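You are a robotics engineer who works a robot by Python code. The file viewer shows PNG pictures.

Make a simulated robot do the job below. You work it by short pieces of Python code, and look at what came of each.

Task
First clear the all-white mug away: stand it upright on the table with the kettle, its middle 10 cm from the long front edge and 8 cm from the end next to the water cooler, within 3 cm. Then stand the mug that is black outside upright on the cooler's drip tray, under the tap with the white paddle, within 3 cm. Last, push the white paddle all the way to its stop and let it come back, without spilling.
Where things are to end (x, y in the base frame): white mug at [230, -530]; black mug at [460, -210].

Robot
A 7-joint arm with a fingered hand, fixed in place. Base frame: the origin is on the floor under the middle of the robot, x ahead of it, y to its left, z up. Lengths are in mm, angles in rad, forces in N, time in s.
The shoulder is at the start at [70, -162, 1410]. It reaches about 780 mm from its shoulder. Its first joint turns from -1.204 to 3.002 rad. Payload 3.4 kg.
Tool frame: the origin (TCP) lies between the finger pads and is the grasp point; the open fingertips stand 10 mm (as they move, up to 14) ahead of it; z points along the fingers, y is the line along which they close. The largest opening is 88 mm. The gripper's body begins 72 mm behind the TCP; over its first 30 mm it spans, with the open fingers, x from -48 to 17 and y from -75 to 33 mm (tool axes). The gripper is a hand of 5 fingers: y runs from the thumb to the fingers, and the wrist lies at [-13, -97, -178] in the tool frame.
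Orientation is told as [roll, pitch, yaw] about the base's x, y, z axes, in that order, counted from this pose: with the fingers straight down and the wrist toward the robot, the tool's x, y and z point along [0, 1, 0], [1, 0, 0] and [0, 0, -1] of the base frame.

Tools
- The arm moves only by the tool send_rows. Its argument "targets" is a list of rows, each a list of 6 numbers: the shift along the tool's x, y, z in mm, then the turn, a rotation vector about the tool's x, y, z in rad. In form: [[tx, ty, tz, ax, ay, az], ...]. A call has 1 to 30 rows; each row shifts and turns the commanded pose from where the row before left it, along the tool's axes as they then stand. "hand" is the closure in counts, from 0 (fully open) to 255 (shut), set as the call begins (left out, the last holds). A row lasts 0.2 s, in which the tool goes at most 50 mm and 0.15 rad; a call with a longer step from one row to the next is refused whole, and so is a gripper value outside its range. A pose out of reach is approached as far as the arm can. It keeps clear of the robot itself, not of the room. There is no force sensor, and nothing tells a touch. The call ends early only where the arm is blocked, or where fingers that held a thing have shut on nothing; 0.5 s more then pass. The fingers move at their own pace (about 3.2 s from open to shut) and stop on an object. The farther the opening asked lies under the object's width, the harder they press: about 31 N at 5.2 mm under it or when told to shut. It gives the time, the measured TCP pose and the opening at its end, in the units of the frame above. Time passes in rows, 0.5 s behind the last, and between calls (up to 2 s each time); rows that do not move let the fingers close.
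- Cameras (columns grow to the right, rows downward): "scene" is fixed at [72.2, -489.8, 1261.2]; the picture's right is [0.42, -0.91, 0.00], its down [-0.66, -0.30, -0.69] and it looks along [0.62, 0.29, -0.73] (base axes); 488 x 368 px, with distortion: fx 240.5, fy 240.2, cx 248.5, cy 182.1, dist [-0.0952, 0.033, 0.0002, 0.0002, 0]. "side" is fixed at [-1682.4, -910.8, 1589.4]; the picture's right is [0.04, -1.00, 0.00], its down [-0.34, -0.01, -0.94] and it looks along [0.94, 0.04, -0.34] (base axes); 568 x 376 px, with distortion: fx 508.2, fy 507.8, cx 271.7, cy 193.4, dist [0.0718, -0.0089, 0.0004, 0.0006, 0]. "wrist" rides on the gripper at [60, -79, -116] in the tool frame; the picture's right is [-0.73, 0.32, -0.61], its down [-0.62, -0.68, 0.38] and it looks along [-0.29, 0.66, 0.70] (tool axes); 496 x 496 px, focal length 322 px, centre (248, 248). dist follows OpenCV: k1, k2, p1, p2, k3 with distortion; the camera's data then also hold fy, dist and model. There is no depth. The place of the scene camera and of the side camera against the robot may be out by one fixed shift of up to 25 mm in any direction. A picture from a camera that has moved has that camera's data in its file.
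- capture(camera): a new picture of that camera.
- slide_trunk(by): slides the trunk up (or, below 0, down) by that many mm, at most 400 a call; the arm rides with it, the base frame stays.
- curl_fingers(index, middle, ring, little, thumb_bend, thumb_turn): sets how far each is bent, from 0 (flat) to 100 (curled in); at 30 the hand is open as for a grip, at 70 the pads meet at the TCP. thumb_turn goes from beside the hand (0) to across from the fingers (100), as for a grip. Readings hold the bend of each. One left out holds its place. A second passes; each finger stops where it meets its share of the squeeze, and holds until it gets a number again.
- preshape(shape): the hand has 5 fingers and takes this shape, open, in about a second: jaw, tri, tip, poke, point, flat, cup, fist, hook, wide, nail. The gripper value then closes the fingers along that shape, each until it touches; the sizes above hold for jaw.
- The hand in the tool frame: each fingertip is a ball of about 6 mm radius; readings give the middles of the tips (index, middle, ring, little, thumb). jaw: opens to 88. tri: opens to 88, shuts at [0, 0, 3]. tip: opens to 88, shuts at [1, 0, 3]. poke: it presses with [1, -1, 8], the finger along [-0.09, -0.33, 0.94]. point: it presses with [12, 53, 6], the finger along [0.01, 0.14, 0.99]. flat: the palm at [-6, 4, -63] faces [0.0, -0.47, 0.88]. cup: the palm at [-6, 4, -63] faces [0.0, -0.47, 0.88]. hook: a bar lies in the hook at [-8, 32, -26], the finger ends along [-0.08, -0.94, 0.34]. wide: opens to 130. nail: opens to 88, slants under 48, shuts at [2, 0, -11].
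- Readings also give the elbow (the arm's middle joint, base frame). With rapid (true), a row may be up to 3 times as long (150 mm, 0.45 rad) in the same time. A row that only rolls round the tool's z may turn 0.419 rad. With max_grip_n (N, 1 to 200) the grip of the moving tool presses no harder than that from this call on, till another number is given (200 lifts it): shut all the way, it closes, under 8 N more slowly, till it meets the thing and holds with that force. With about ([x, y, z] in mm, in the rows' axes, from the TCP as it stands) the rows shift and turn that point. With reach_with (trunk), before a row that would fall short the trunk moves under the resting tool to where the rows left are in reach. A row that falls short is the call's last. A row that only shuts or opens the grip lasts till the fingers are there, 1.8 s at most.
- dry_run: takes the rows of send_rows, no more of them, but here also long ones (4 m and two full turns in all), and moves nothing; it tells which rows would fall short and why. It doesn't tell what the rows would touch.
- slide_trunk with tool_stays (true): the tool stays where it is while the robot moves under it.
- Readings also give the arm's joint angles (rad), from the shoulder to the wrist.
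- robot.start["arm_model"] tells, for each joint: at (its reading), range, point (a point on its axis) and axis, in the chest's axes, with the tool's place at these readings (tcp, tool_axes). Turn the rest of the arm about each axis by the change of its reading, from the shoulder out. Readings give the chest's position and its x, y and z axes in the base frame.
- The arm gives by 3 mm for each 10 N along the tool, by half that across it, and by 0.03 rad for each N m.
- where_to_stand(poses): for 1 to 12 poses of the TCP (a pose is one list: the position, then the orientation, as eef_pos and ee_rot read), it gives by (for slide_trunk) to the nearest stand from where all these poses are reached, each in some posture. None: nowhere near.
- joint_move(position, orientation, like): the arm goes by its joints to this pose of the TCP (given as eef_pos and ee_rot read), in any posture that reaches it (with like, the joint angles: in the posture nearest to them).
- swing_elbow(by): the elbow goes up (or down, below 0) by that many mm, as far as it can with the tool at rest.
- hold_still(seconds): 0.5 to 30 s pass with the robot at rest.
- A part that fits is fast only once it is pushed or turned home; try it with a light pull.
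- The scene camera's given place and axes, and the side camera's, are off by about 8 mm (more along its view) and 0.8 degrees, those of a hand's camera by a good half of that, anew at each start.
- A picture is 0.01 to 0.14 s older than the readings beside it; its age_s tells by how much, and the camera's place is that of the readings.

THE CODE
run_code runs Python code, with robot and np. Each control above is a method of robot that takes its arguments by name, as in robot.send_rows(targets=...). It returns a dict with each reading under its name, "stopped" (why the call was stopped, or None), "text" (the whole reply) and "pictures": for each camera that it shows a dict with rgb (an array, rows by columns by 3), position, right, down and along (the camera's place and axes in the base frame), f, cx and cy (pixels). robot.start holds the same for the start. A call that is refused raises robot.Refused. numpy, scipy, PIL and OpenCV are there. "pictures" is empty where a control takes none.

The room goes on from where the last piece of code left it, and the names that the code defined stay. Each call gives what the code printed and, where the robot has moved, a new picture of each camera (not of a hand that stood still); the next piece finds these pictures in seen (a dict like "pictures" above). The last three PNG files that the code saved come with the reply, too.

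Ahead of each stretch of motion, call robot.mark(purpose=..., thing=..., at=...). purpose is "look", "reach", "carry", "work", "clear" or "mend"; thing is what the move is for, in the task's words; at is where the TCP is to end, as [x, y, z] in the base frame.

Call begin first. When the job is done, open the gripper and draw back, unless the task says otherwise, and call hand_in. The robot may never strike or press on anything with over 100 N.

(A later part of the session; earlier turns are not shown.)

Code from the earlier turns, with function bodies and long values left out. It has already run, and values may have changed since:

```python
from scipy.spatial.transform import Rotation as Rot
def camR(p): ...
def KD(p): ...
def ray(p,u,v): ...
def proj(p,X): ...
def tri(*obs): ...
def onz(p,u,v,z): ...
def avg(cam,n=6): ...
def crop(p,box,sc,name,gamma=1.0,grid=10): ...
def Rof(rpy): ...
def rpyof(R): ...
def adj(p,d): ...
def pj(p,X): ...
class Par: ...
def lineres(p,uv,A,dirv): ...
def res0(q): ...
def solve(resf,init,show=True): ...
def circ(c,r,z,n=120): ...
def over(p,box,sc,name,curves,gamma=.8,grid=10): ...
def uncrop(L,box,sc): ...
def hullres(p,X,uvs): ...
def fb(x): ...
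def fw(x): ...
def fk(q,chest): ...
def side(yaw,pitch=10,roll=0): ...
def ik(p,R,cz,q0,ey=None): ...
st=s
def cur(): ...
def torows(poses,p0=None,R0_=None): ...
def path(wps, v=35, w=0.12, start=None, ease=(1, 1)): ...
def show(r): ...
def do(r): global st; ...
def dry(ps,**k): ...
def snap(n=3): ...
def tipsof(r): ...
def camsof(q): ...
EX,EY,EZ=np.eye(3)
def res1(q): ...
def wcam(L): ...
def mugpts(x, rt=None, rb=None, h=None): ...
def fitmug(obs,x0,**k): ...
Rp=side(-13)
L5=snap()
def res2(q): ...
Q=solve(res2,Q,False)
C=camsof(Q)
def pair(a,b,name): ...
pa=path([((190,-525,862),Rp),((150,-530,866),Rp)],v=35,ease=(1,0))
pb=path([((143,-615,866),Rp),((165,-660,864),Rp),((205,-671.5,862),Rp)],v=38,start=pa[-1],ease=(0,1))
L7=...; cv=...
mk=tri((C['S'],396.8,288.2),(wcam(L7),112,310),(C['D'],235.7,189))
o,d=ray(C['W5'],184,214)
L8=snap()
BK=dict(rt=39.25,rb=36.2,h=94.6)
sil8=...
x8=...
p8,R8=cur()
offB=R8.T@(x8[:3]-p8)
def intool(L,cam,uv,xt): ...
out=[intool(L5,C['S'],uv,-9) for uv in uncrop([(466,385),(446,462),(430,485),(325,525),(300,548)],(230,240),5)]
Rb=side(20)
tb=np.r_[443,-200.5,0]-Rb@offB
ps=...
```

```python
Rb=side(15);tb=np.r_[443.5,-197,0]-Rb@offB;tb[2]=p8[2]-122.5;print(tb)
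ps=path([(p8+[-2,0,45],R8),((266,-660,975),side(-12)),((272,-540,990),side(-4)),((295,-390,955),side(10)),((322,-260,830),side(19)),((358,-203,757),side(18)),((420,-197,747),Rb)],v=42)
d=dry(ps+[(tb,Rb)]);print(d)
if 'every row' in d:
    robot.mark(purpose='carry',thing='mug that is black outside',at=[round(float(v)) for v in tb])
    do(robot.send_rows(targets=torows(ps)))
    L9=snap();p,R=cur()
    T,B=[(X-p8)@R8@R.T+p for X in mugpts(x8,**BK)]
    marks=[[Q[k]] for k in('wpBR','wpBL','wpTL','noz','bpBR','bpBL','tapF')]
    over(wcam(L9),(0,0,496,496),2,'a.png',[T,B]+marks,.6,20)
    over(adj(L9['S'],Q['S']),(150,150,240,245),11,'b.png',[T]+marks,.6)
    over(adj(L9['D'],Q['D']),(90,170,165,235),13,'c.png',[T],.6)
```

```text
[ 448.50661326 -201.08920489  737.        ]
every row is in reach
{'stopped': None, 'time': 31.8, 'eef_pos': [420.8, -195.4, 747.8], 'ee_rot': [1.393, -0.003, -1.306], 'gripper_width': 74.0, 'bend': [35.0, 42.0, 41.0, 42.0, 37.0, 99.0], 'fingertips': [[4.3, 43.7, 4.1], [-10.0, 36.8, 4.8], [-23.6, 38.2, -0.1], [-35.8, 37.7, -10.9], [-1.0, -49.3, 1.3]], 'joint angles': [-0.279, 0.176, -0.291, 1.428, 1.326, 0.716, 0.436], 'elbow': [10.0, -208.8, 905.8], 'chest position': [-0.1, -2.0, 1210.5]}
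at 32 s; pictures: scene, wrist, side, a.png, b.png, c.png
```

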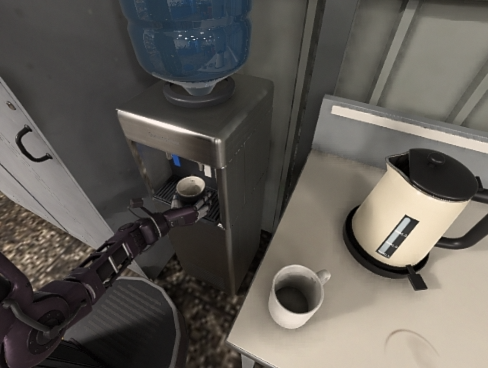

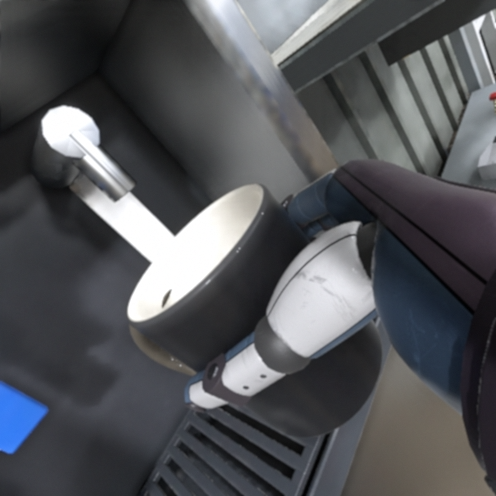

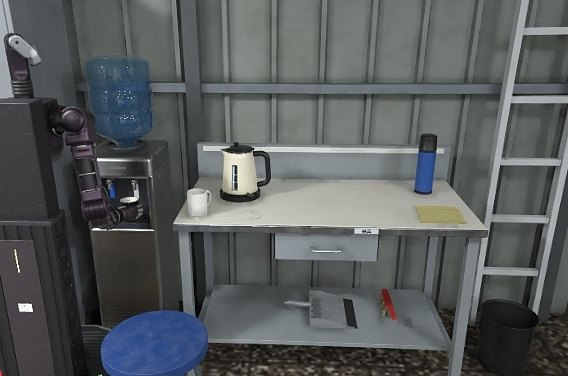

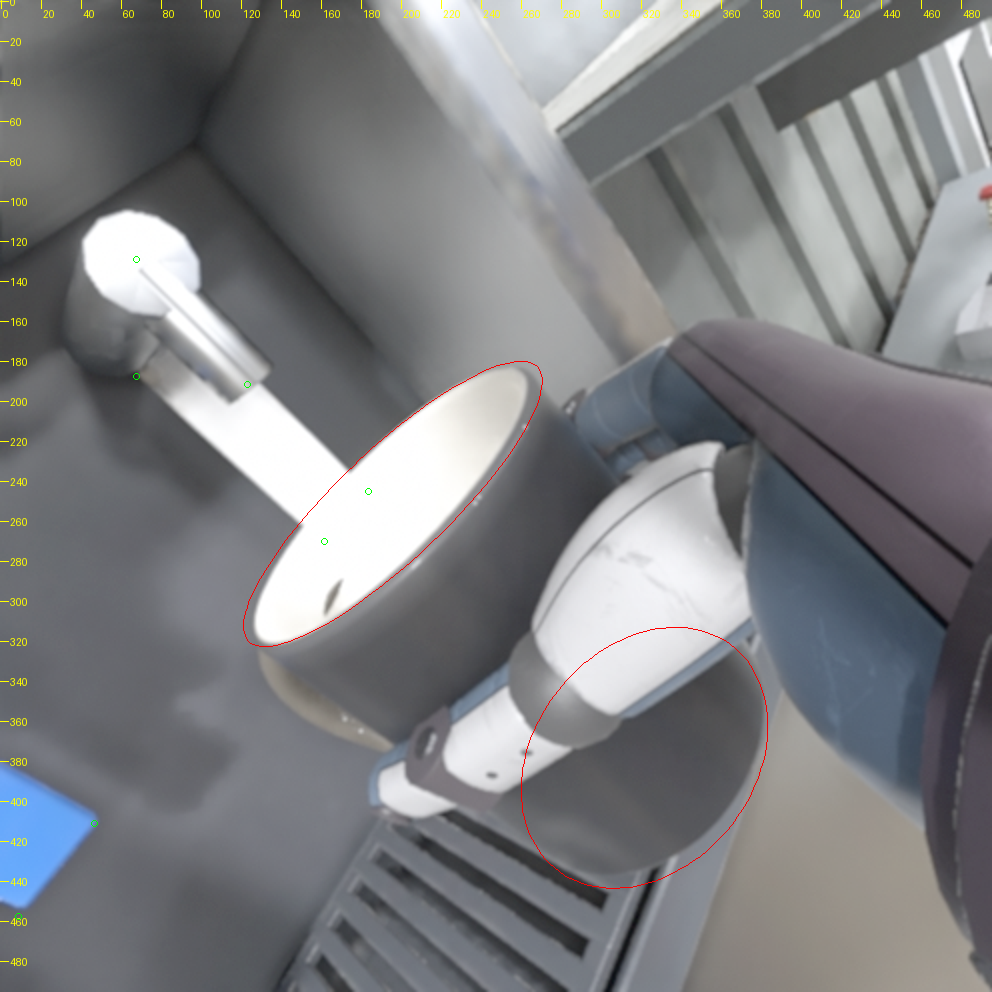

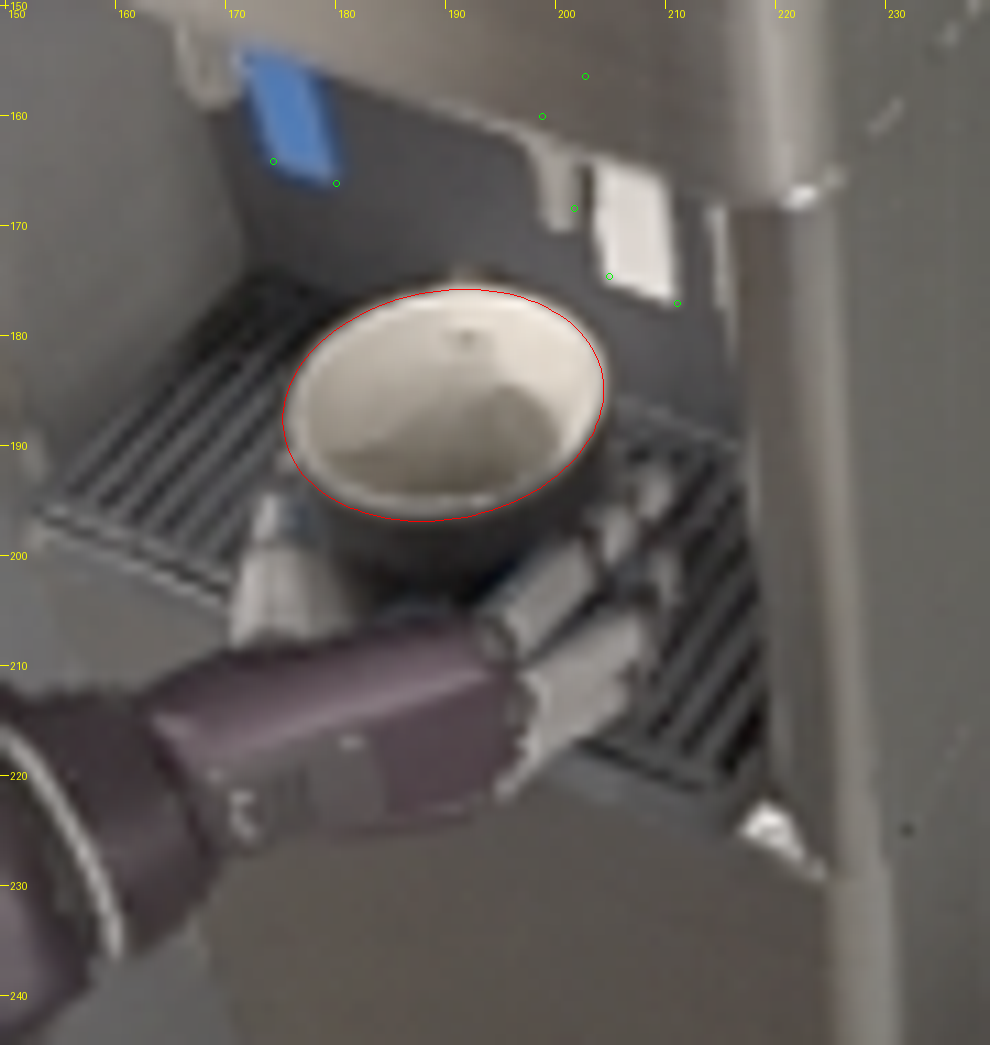

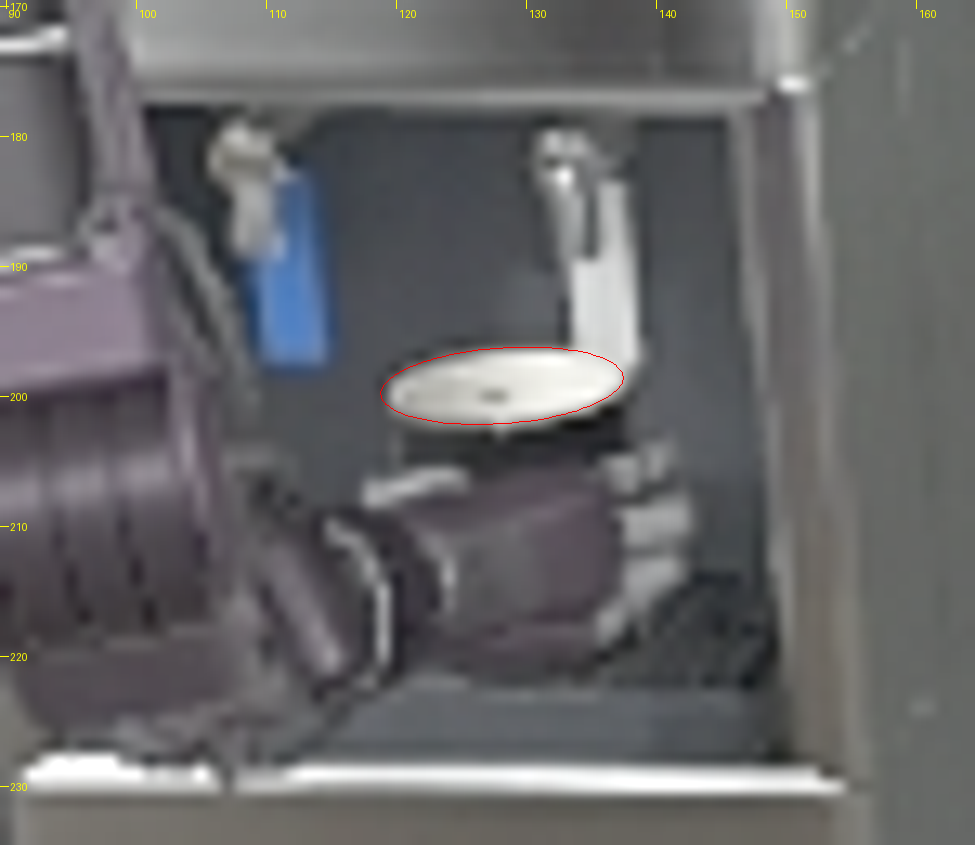

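```python
def onx(p,u,v,x):
    o,d=ray(p,u,v);return (o+d*(x-o[0])/d[0]).round(1)
print('finger',onx(C['D'],142.7,209,407),onx(C['D'],142.7,209,413),'wall',onx(C['D'],148,209,418),onx(C['D'],148,209,424), tri((C['D'],142.5,209),(C['S'],208,208)))
print('wall edge S/D',[onx(C['S'],218,200,x) for x in(415,420,425)])
print('noz',tri((C['S'],200.3,169.6),(C['D'],133.9,189.2),(C['W2'],86.5,227),(C['W3'],158,131),(wcam(L9),125,193)))
sil9=uncrop([(505,367),(430,402),(350,470),(285,550),(252,620),(262,650),(385,735),(545,385),(610,470),(762,725),(738,800),(680,855),(610,874),(545,853)],(0,0),2)
x9=fitmug([(wcam(L9),'sil',sil9),(C['S'],'rim',uncrop([(283,410),(340,325),(465,286),(570,320),(607,385),(560,468),(420,515),(310,475)],(150,150),11))],[416,-191,782],**BK)
mk=tri((C['S'],191.7,180.3),(wcam(L9),166,298.5),(C['D'],127.5,200));print(mk,np.degrees(np.arctan2(mk[0][1]-x9[1],mk[0][0]-x9[0])))
print('tray edges',onz(wcam(L9),318,440,674),onz(wcam(L9),334,445,674),onz(wcam(L9),160,455,674))
```

```text
finger [ 407.  -254.3  740.8] [ 413.  -252.4  738.3] wall [ 418.  -274.5  736.7] [ 424.  -272.6  734.2] (array([ 395. , -256.8,  745.9]), [0.4, 0.4])
wall edge S/D [array([ 415. , -278.2,  769.3]), array([ 420. , -274.6,  761.9]), array([ 425. , -271.1,  754.4])]
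noz (array([ 459.6, -203.5,  813.2]), [2.1, 2.8, 0.1, 1.0, 0.7])
mug [ 417.5 -191.6  781.6] [-0.3  0.5] rms 0.57
(array([ 447.8, -174.5,  766.4]), [1.8, 0.7, 2.0]) 29.449678153668163
tray edges [ 406.8 -161.5  674. ] [ 397.9 -162.7  674. ] [ 515.5 -107.9  674. ]
at 32 s; pictures: none, as the robot has not moved
```

```python
p,R=cur()
ps=path([(p+[22,-6.5,-3],R),(p+[25,-7,-12],R)],v=10)
do(robot.send_rows(targets=torows(ps)))
L10=snap()
over(wcam(L10),(0,0,496,496),2,'a.png',[circ((442.5,-198.6),39.25,771.5),circ((442.5,-198.6),36.2,677)]+marks,.7,20)
over(adj(L10['S'],Q['S']),(150,150,240,245),11,'b.png',[circ((442.5,-198.6),39.25,771.5)]+marks,.7)
crop(L10['D'],(90,170,165,235),13,'c.png',.6)
```

```text
{'stopped': None, 'time': 33.1, 'eef_pos': [447.2, -204.4, 737.0], 'ee_rot': [1.396, -0.003, -1.316], 'gripper_width': 73.4, 'bend': [35.0, 42.0, 42.0, 42.0, 37.0, 97.0], 'fingertips': [[4.3, 42.1, 4.3], [-9.1, 36.2, 3.9], [-23.8, 37.9, 0.3], [-35.8, 37.7, -10.9], [0.6, -48.4, 0.3]], 'joint angles': [-0.182, 0.176, -0.298, 1.295, 1.306, 0.721, 0.503], 'elbow': [40.7, -209.5, 903.5], 'chest position': [-1.0, -1.7, 1209.3]}
at 33 s; pictures: scene, wrist, side, a.png, b.png, c.png
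```

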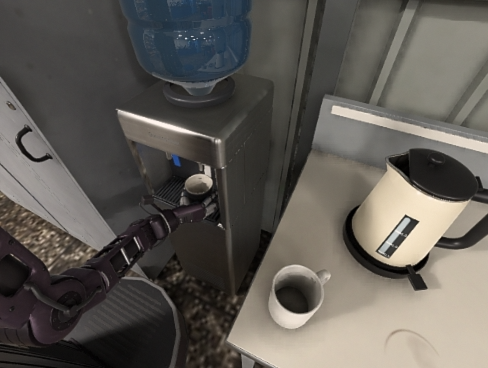

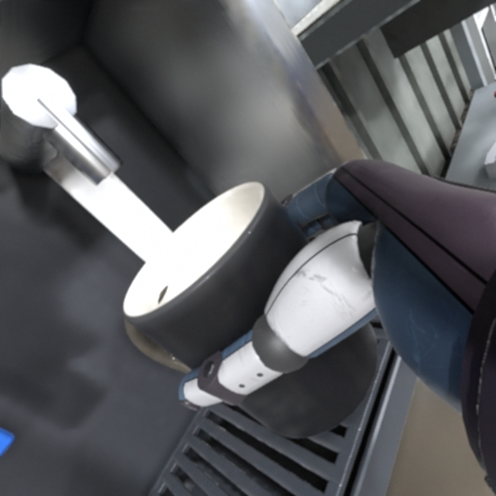

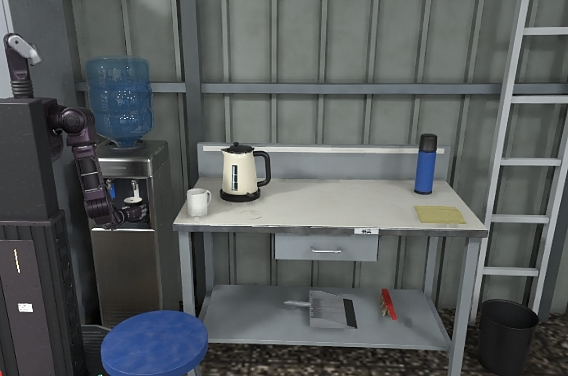

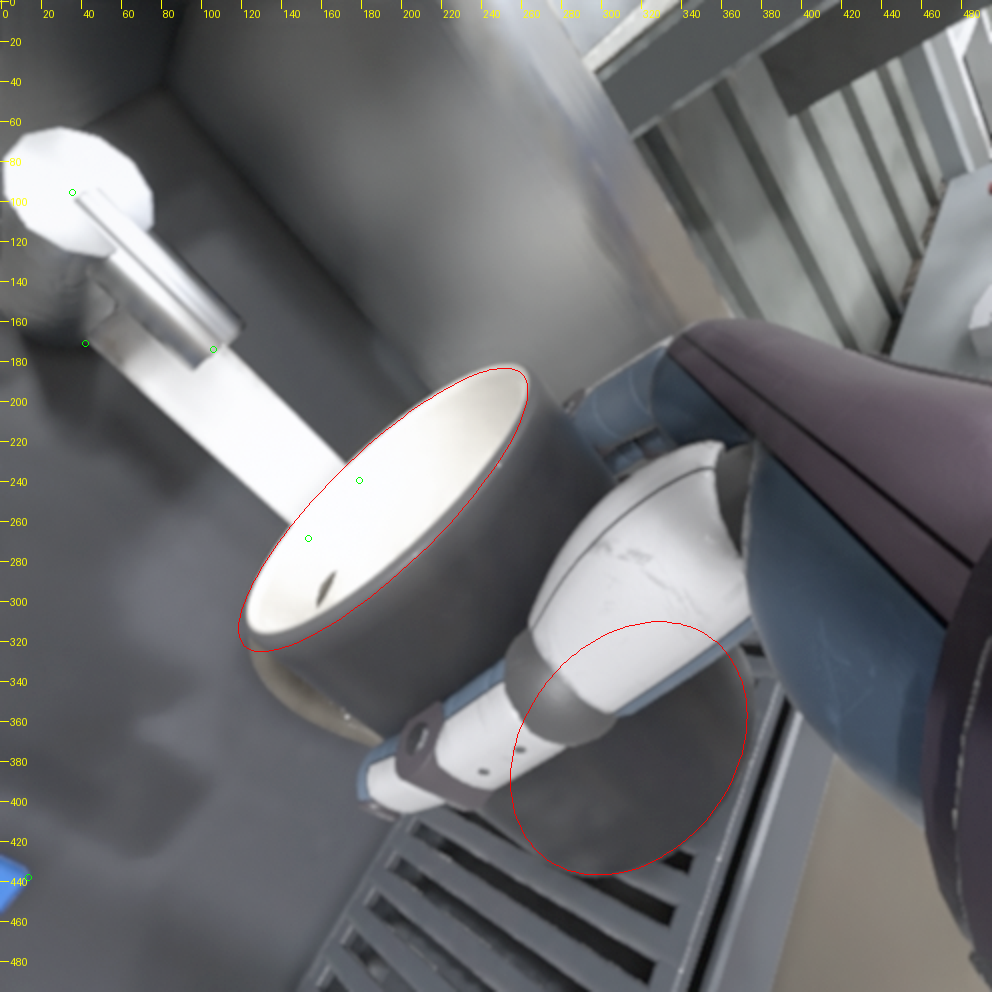

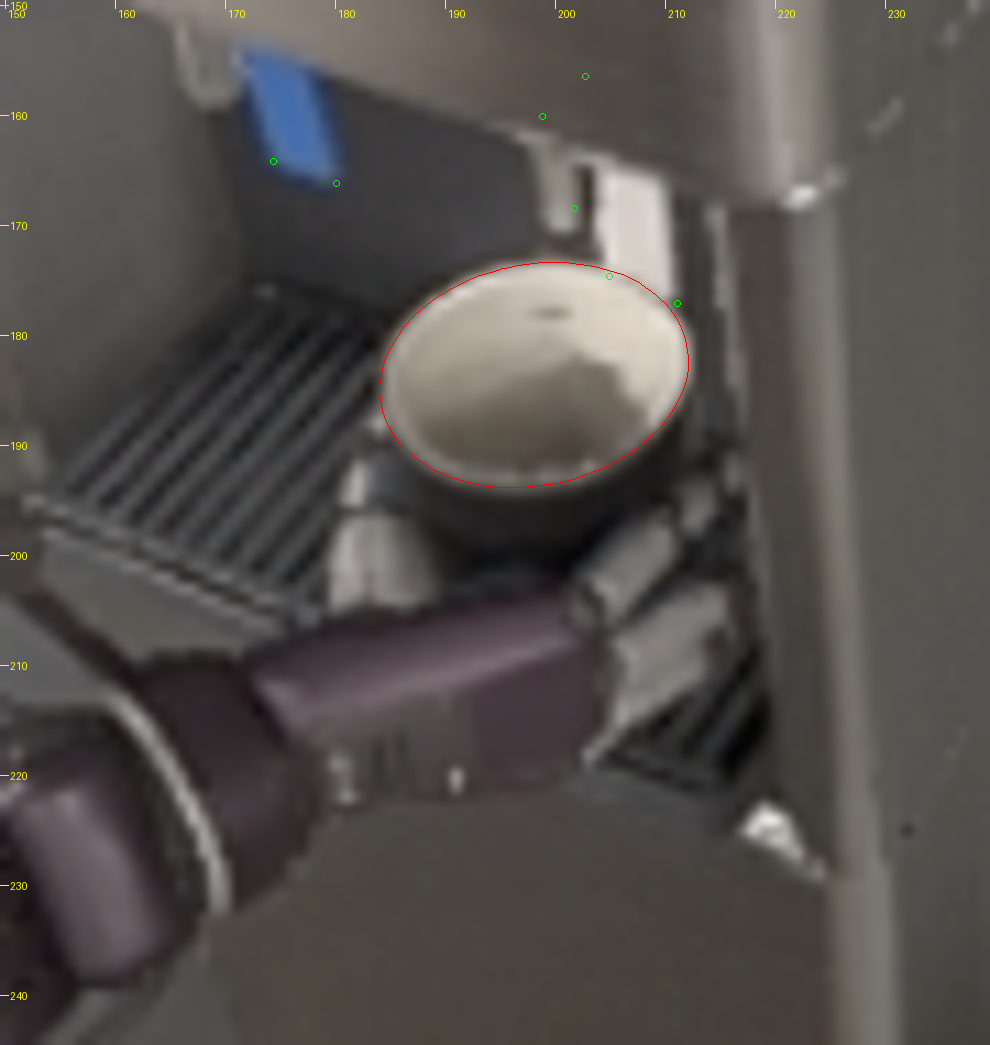

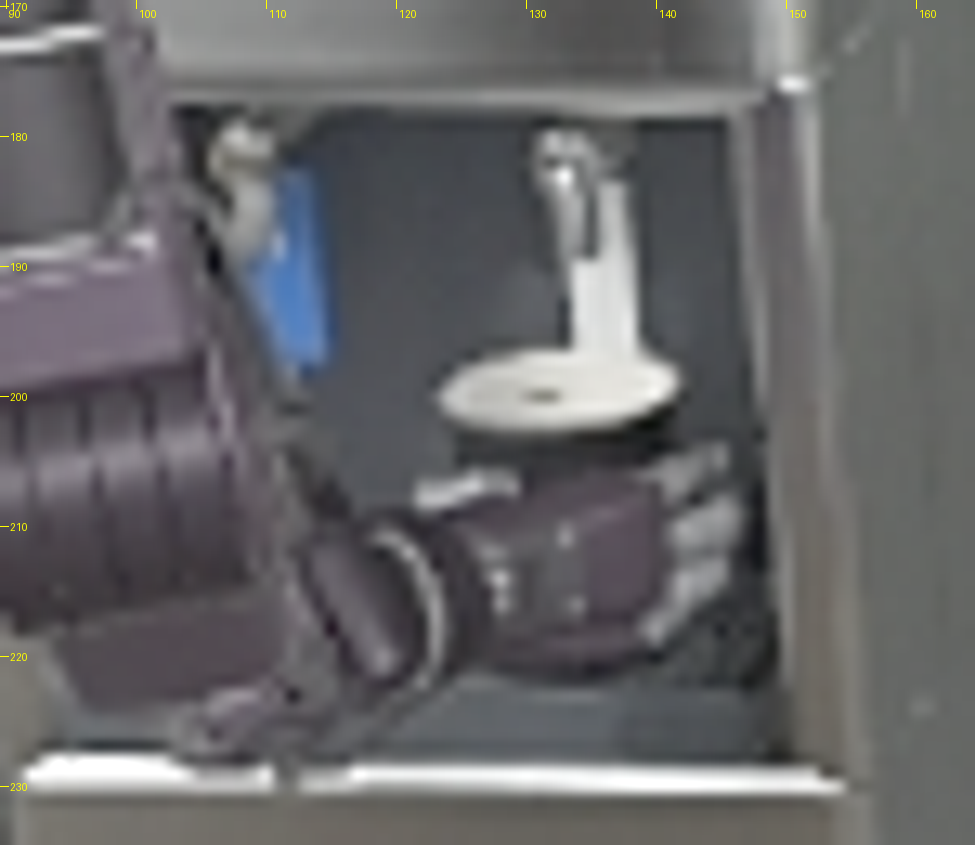

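```python
robot.mark(purpose='clear',thing='mug that is black outside',at=[350,-190,790])
do(robot.curl_fingers(index=29,middle=34,ring=34,little=33,thumb_bend=5))
L11=snap()
cvb=[circ((442.5,-198.6),39.25,771.5),circ((442.5,-198.6),36.2,677)]
over(wcam(L11),(0,0,496,496),2,'a.png',cvb+marks,.7,20)
over(adj(L11['S'],Q['S']),(150,150,240,245),11,'b.png',cvb[:1]+marks,.7)
crop(L11['D'],(90,170,165,235),13,'c.png',.6)
print(tipsof(st).round(1))
```

```text
{'stopped': None, 'time': 34.0, 'eef_pos': [445.8, -203.6, 735.1], 'ee_rot': [1.393, 0.001, -1.315], 'gripper_width': 97.1, 'bend': [33.0, 33.0, 34.0, 35.0, 0.0, 99.0], 'fingertips': [[4.9, 45.3, 4.6], [-9.2, 45.3, 4.2], [-23.2, 45.2, 1.1], [-35.9, 44.3, -13.8], [-2.9, -66.4, -6.9]], 'joint angles': [-0.182, 0.178, -0.3, 1.29, 1.306, 0.721, 0.508], 'elbow': [41.2, -207.9, 905.7], 'chest position': [-0.4, -1.0, 1209.9]}
[[ 462.5 -246.1  739.1]
 [ 459.7 -246.8  725.3]
 [ 454.3 -248.1  712. ]
 [ 437.7 -251.5  702.2]
 [ 421.9 -141.2  733.5]]
at 34 s; pictures: scene, wrist, side, a.png, b.png, c.png
```

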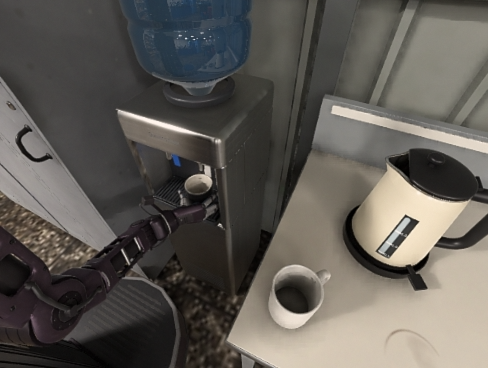

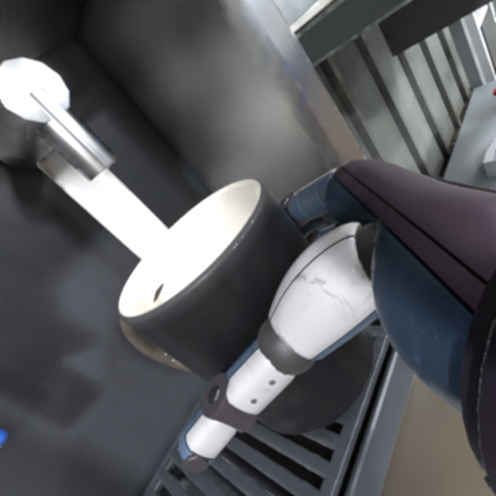

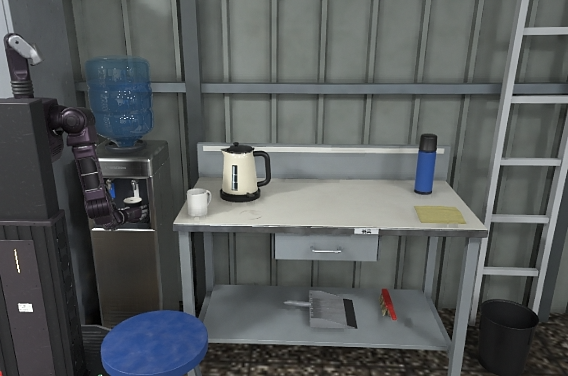

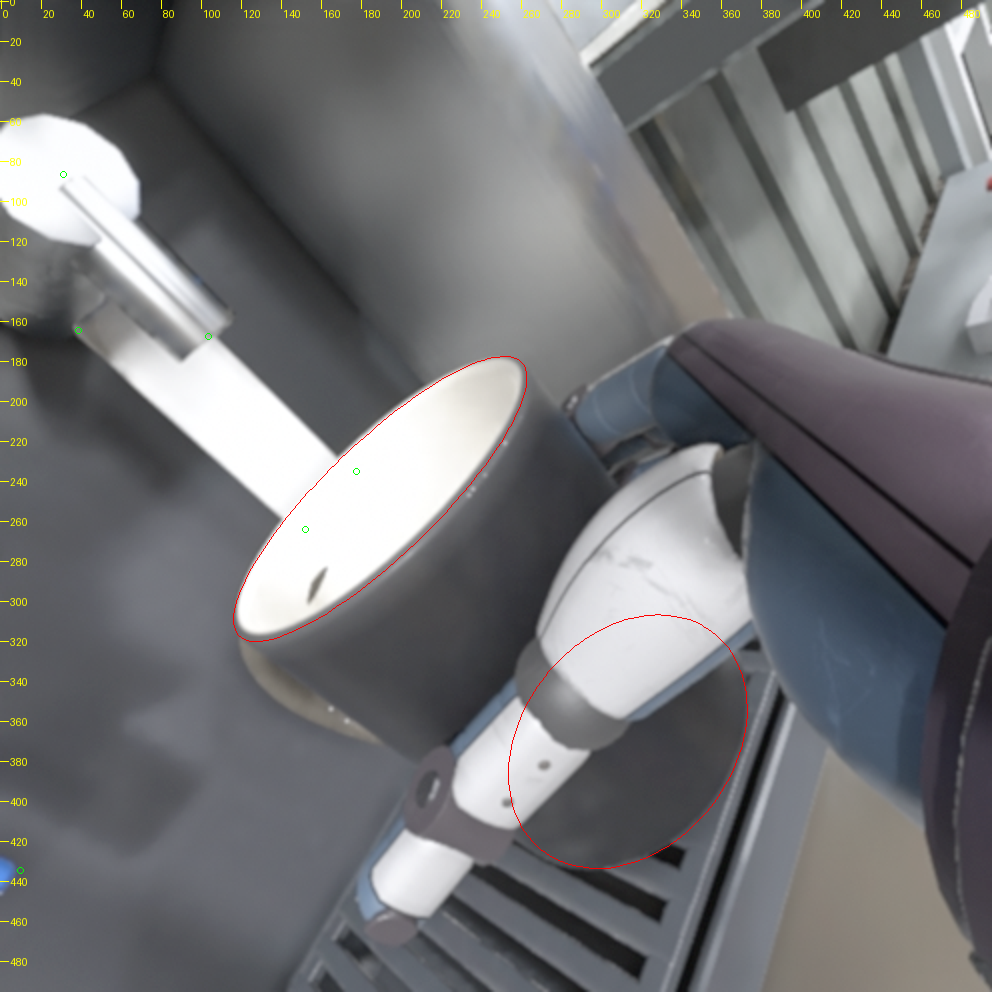

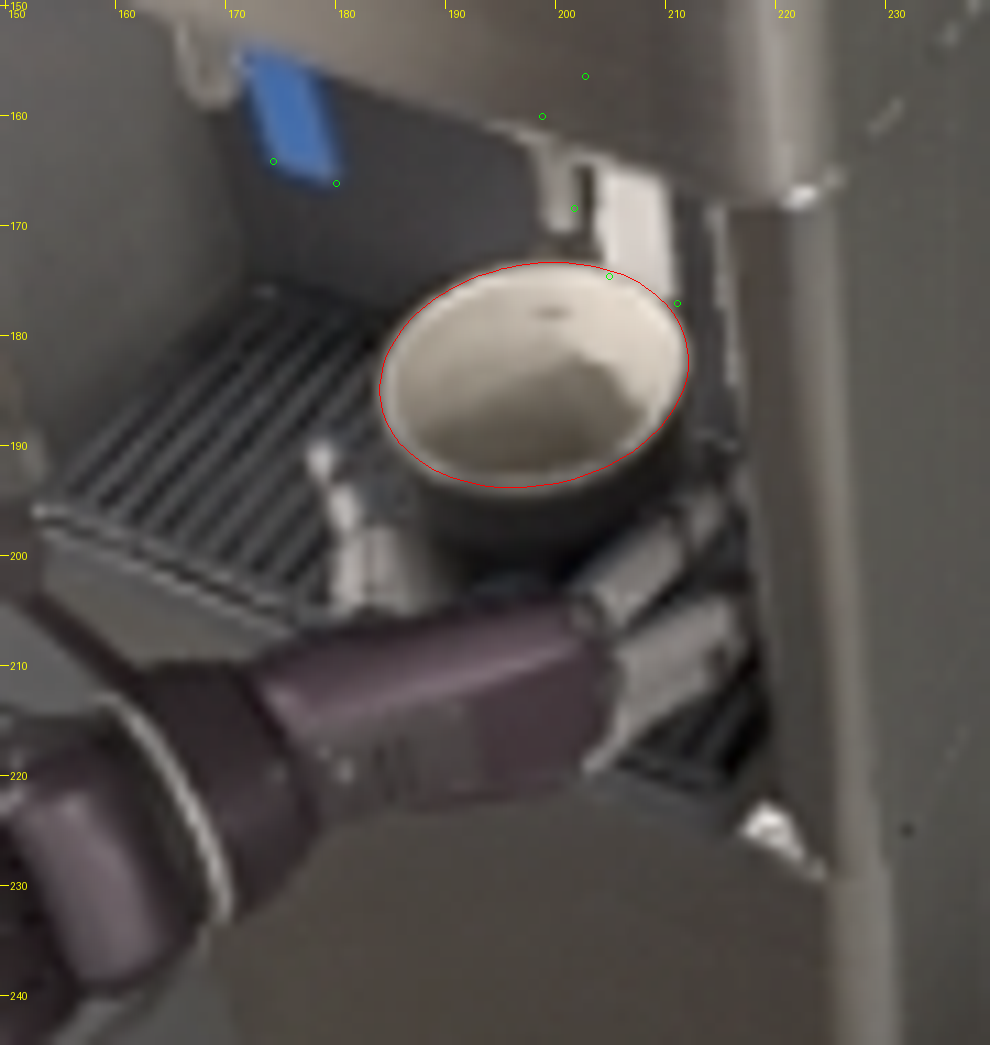

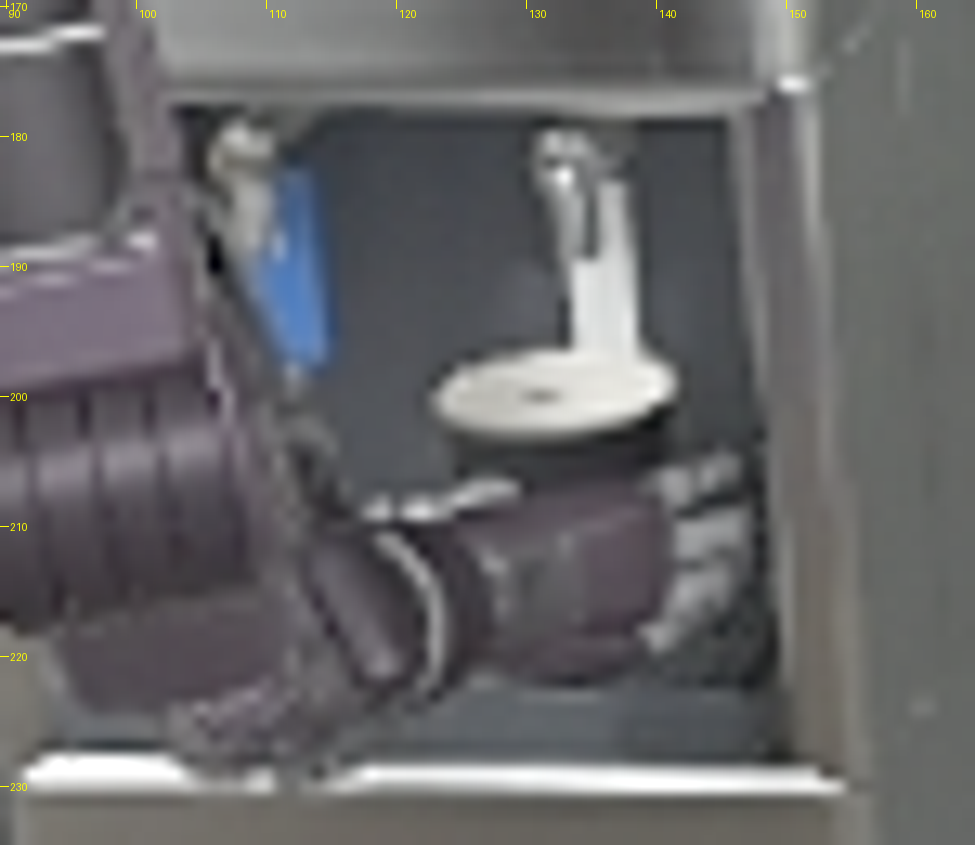

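```python
fT=np.array([0,.882,.471]);nT=np.array([0,-.471,.882]);HT_=np.c_[EX,fT,nT]
def pressR(head,pitch,roll=0):
    a,b=np.radians([head,pitch]);f=np.array([np.cos(b)*np.cos(a),np.cos(b)*np.sin(a),-np.sin(b)]);n=np.array([-np.sin(a),np.cos(a),0])
    M=np.c_[np.cross(f,n),f,n]@Rot.from_rotvec([0,np.radians(roll),0]).as_matrix()
    return Rot.from_matrix(M@HT_.T).as_matrix()
tipT=np.array([12,85,-22.])
p,R=cur()
for hd,pt,pre in[(-32,22,(392,-200,808)),(-32,22,(392,-180,808)),(-38,20,(392,-200,805)),(-38,20,(392,-170,805))]:
    Rq=pressR(hd,pt);a=np.array(pre)-Rq@tipT
    ps=path([(p+[-30,-.5,2],R),(p+[-65,2,10],R),(a,Rq)],v=25)
    p2=path([(np.array([497,-198,787])-Rq@tipT,Rq)],start=ps[-1])
    print(hd,pt,a.round(),len(ps),dry(ps+p2))
    print([ (aa+bb@np.array([4.9,45.3,4.6])).round().tolist() for aa,bb in ps], 'cam at end',(p2[-1][0]+Rq@[60,-79,-116]).round())
```

```text
-32 22 [ 369. -115.  821.] 9 every row is in reach
[[452.0, -246.0, 739.0], [434.0, -247.0, 741.0], [406.0, -245.0, 745.0], [396.0, -241.0, 752.0], [394.0, -230.0, 760.0], [393.0, -212.0, 772.0], [393.0, -187.0, 787.0], [394.0, -165.0, 802.0], [394.0, -152.0, 810.0]] cam at end [ 361. -119.  902.]
-32 22 [369. -95. 821.] 10 every row is in reach
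[[453.0, -246.0, 739.0], [435.0, -247.0, 741.0], [408.0, -246.0, 745.0], [397.0, -242.0, 751.0], [395.0, -233.0, 757.0], [393.0, -218.0, 766.0], [393.0, -196.0, 777.0], [393.0, -169.0, 791.0], [394.0, -145.0, 803.0], [394.0, -132.0, 810.0]] cam at end [ 361. -119.  902.]
-38 20 [ 378. -113.  816.] 9 every row is in reach
[[453.0, -246.0, 739.0], [434.0, -247.0, 741.0], [406.0, -245.0, 745.0], [397.0, -242.0, 751.0], [397.0, -231.0, 759.0], [398.0, -213.0, 771.0], [398.0, -188.0, 785.0], [399.0, -165.0, 798.0], [399.0, -152.0, 806.0]] cam at end [ 367. -103.  897.]
-38 20 [378. -83. 816.] 10 every row is in reach
[[453.0, -246.0, 739.0], [434.0, -247.0, 741.0], [405.0, -245.0, 745.0], [397.0, -242.0, 751.0], [397.0, -232.0, 758.0], [398.0, -215.0, 766.0], [398.0, -191.0, 777.0], [399.0, -162.0, 789.0], [399.0, -137.0, 800.0], [399.0, -122.0, 806.0]] cam at end [ 367. -103.  897.]
at 34 s; pictures: scene, wrist, side
```

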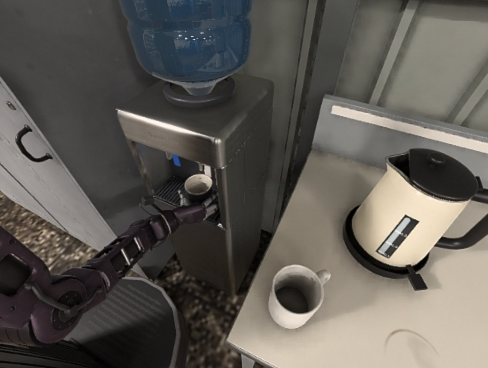

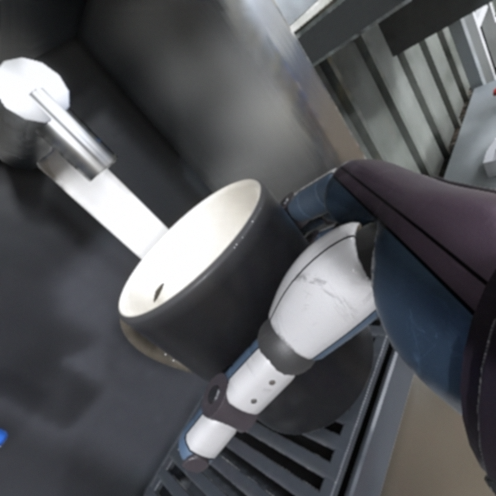

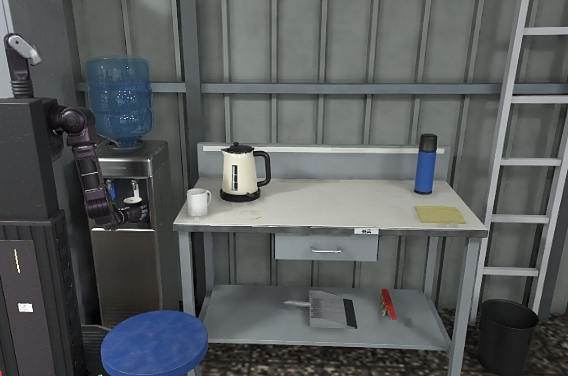

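```python
Rq=pressR(-34,22);a=np.array([385,-188,808])-Rq@tipT
ps=path([(p+[-30,-.5,2],R),(p+[-76,3,10],R),(a,Rq)],v=25)
d=dry(ps+path([(np.array([497,-198,787])-Rq@tipT,Rq)],start=ps[-1]));print(d,a)
tt=np.array(st['fingertips']);print([round(float(np.linalg.norm((tt@bb.T+aa)[:,:2]-[442.5,-198.6],axis=1).min())-44.5,1) for aa,bb in ps])
if 'every row' in d:
    robot.mark(purpose='clear',thing='mug that is black outside',at=[round(float(v)) for v in a])
    do(robot.send_rows(targets=torows(ps)))
    if st['stopped'] is None:
        robot.mark(purpose='reach',thing='white paddle',at=[round(float(v)) for v in np.array([472,-198,787])-Rq@tipT])
        do(robot.curl_fingers(index=0,middle=100,ring=100,little=100,thumb_bend=60))
    L12=snap()
    tp=[[t] for t in tipsof(st)]
    over(wcam(L12),(0,0,496,496),2,'a.png',cvb+marks+tp,.7,20)
    over(adj(L12['S'],Q['S']),(100,140,230,240),8,'b.png',cvb[:1]+tp,.7)
    over(adj(L12['D'],Q['D']),(80,160,165,235),12,'c.png',tp,.6)
```

```text
every row is in reach [ 364.84693385 -102.70177079  821.07922084]
[4.4, 4.1, 15.1, 27.0, 23.1, 16.2, 11.0, 14.8, 26.1, 34.9]
{'stopped': None, 'time': 36.4, 'eef_pos': [362.3, -102.1, 822.0], 'ee_rot': [1.376, 0.338, -1.113], 'gripper_width': 101.3, 'bend': [28.0, 34.0, 34.0, 34.0, 0.0, 98.0], 'fingertips': [[4.8, 52.2, 0.5], [-8.6, 45.2, 3.0], [-23.4, 46.0, -0.1], [-36.2, 44.9, -14.1], [-4.2, -64.1, -6.5]], 'joint angles': [-0.532, 0.218, -0.403, 2.021, 1.986, 0.611, -0.138], 'elbow': [-60.8, -219.0, 933.3], 'chest position': [-0.8, -0.8, 1209.5]}
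{'stopped': None, 'time': 37.7, 'eef_pos': [362.0, -102.2, 821.6], 'ee_rot': [1.378, 0.336, -1.11], 'gripper_width': 87.1, 'bend': [4.0, 72.0, 72.0, 71.0, 58.0, 99.0], 'fingertips': [[9.5, 77.5, -16.1], [-8.7, 7.6, -5.6], [-23.1, 4.1, -4.6], [-33.0, 3.5, -8.9], [1.0, -21.1, 4.2]], 'joint angles': [-0.534, 0.218, -0.403, 2.018, 1.981, 0.607, -0.133], 'elbow': [-60.8, -219.0, 933.3], 'chest position': [-0.9, -0.8, 1209.5]}
at 38 s; pictures: scene, wrist, side, a.png, b.png, c.png
```

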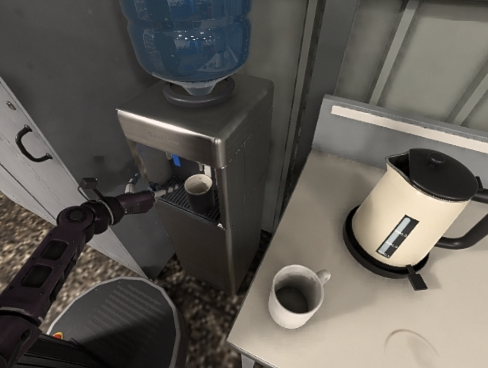

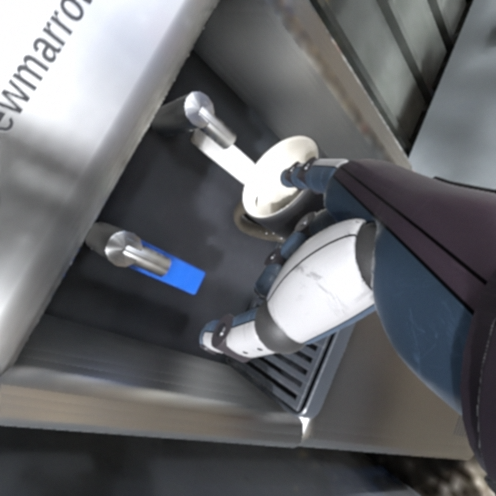

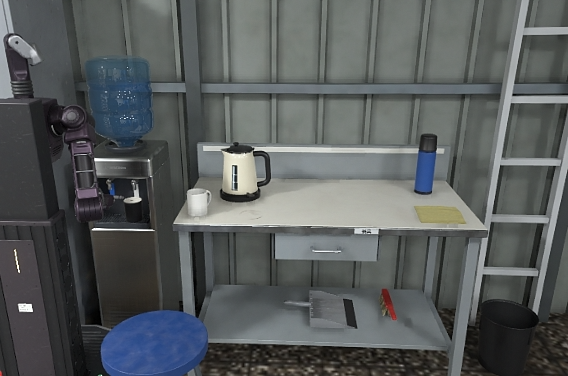

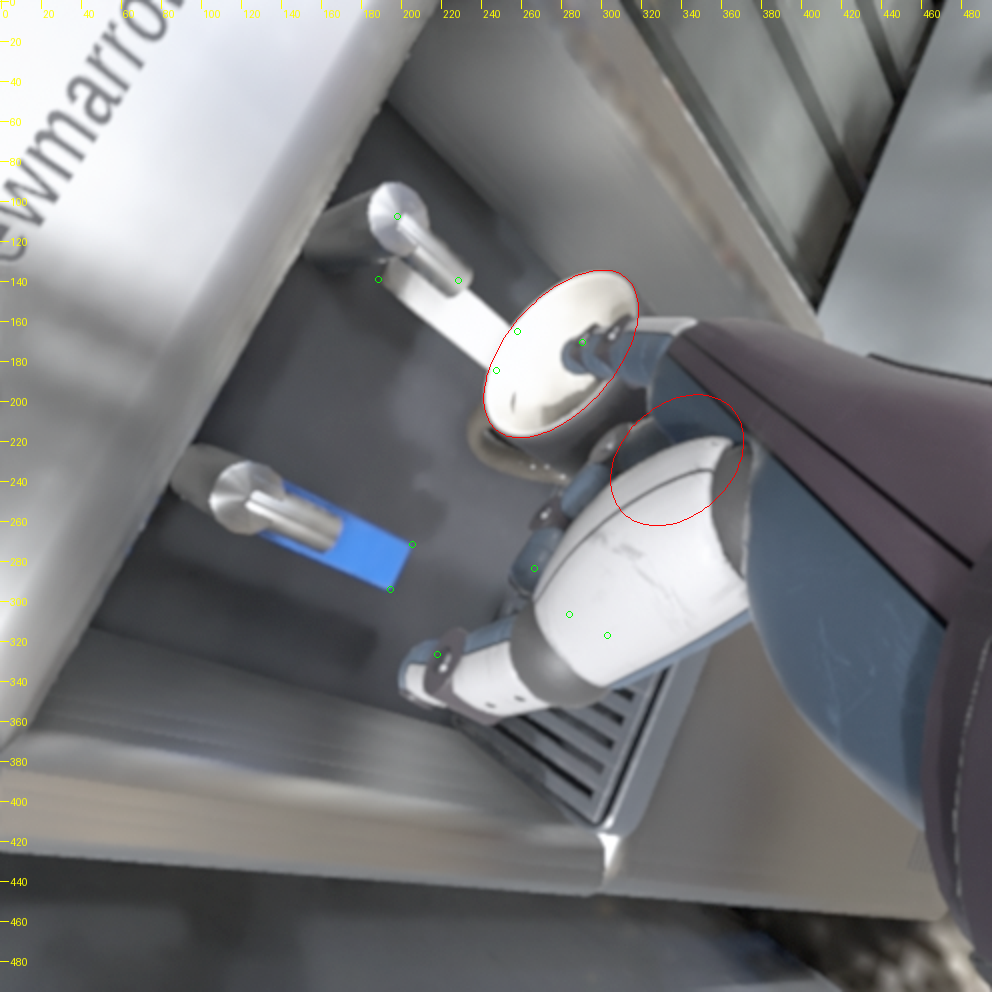

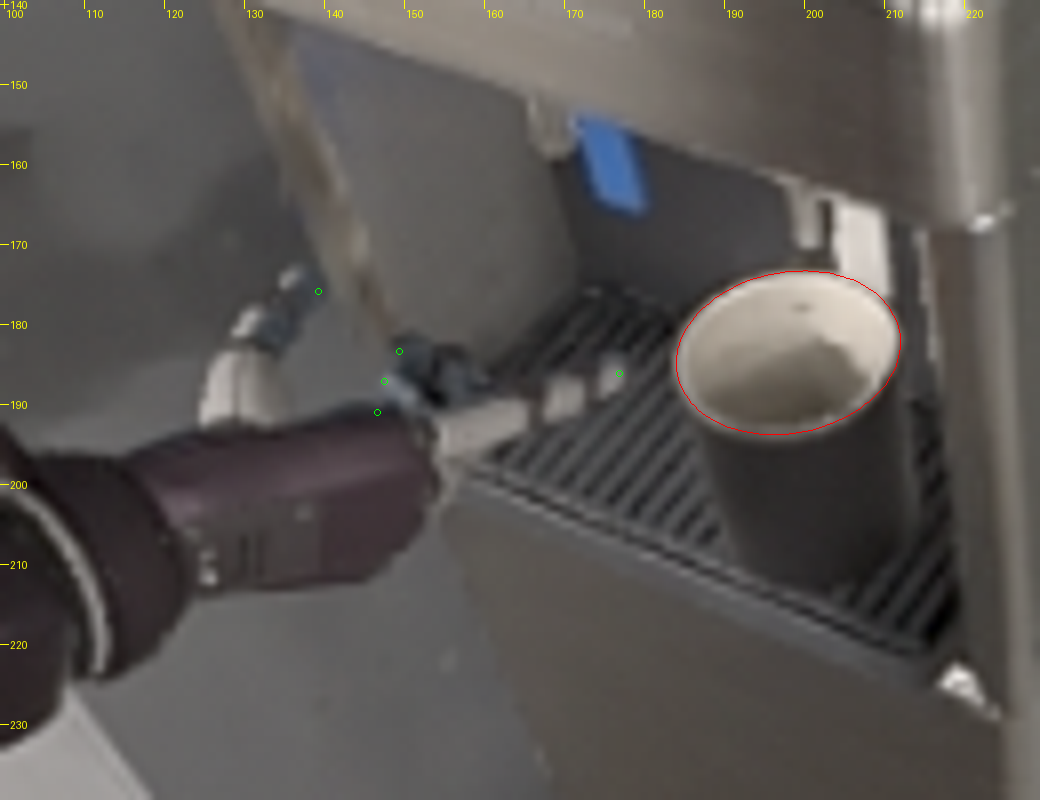

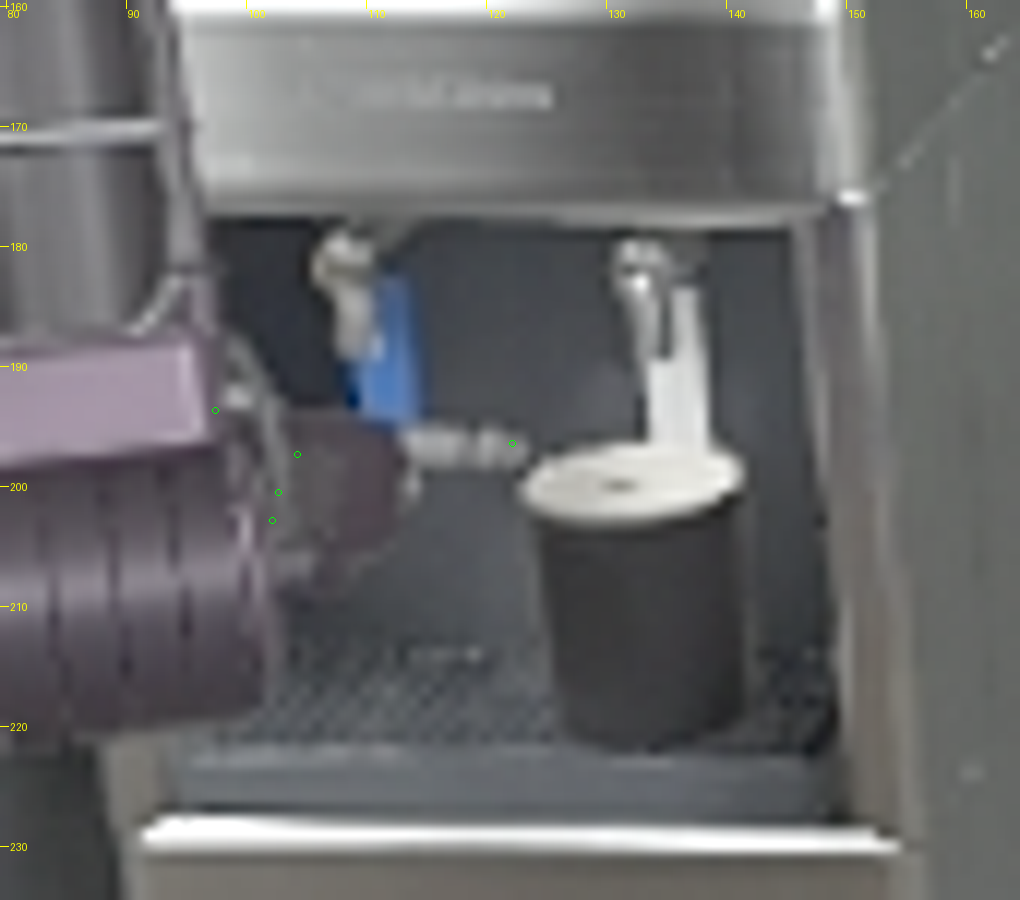

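```python
r=robot.capture(camera='wrist');print({k:r.get(k) for k in('time','bend','fingertips')})
do(robot.curl_fingers(index=0,middle=100,ring=100,little=100,thumb_bend=100))
L13=snap()
r=robot.capture(camera='wrist');print({k:r.get(k) for k in('time','bend','fingertips')})
tp=[[t] for t in tipsof(st)]
over(wcam(L13),(130,80,430,380),4,'a.png',marks+tp,.7,10)
over(adj(L13['S'],Q['S']),(70,150,200,240),9,'b.png',tp,.7)
```

```text
{'time': None, 'bend': None, 'fingertips': None}
{'stopped': None, 'time': 39.1, 'eef_pos': [362.0, -102.3, 821.6], 'ee_rot': [1.378, 0.336, -1.11], 'gripper_width': 37.7, 'bend': [0.0, 92.0, 89.0, 80.0, 100.0, 92.0], 'fingertips': [[10.0, 82.0, -22.7], [-8.1, -14.8, -36.6], [-18.8, -20.7, -34.3], [-28.0, -13.2, -20.4], [10.7, 30.9, -27.6]], 'joint angles': [-0.534, 0.218, -0.403, 2.018, 1.981, 0.607, -0.133], 'elbow': [-60.8, -219.0, 933.3], 'chest position': [-0.9, -0.8, 1209.5]}
{'time': None, 'bend': None, 'fingertips': None}
at 39 s; pictures: scene, wrist, side, a.png, b.png
```

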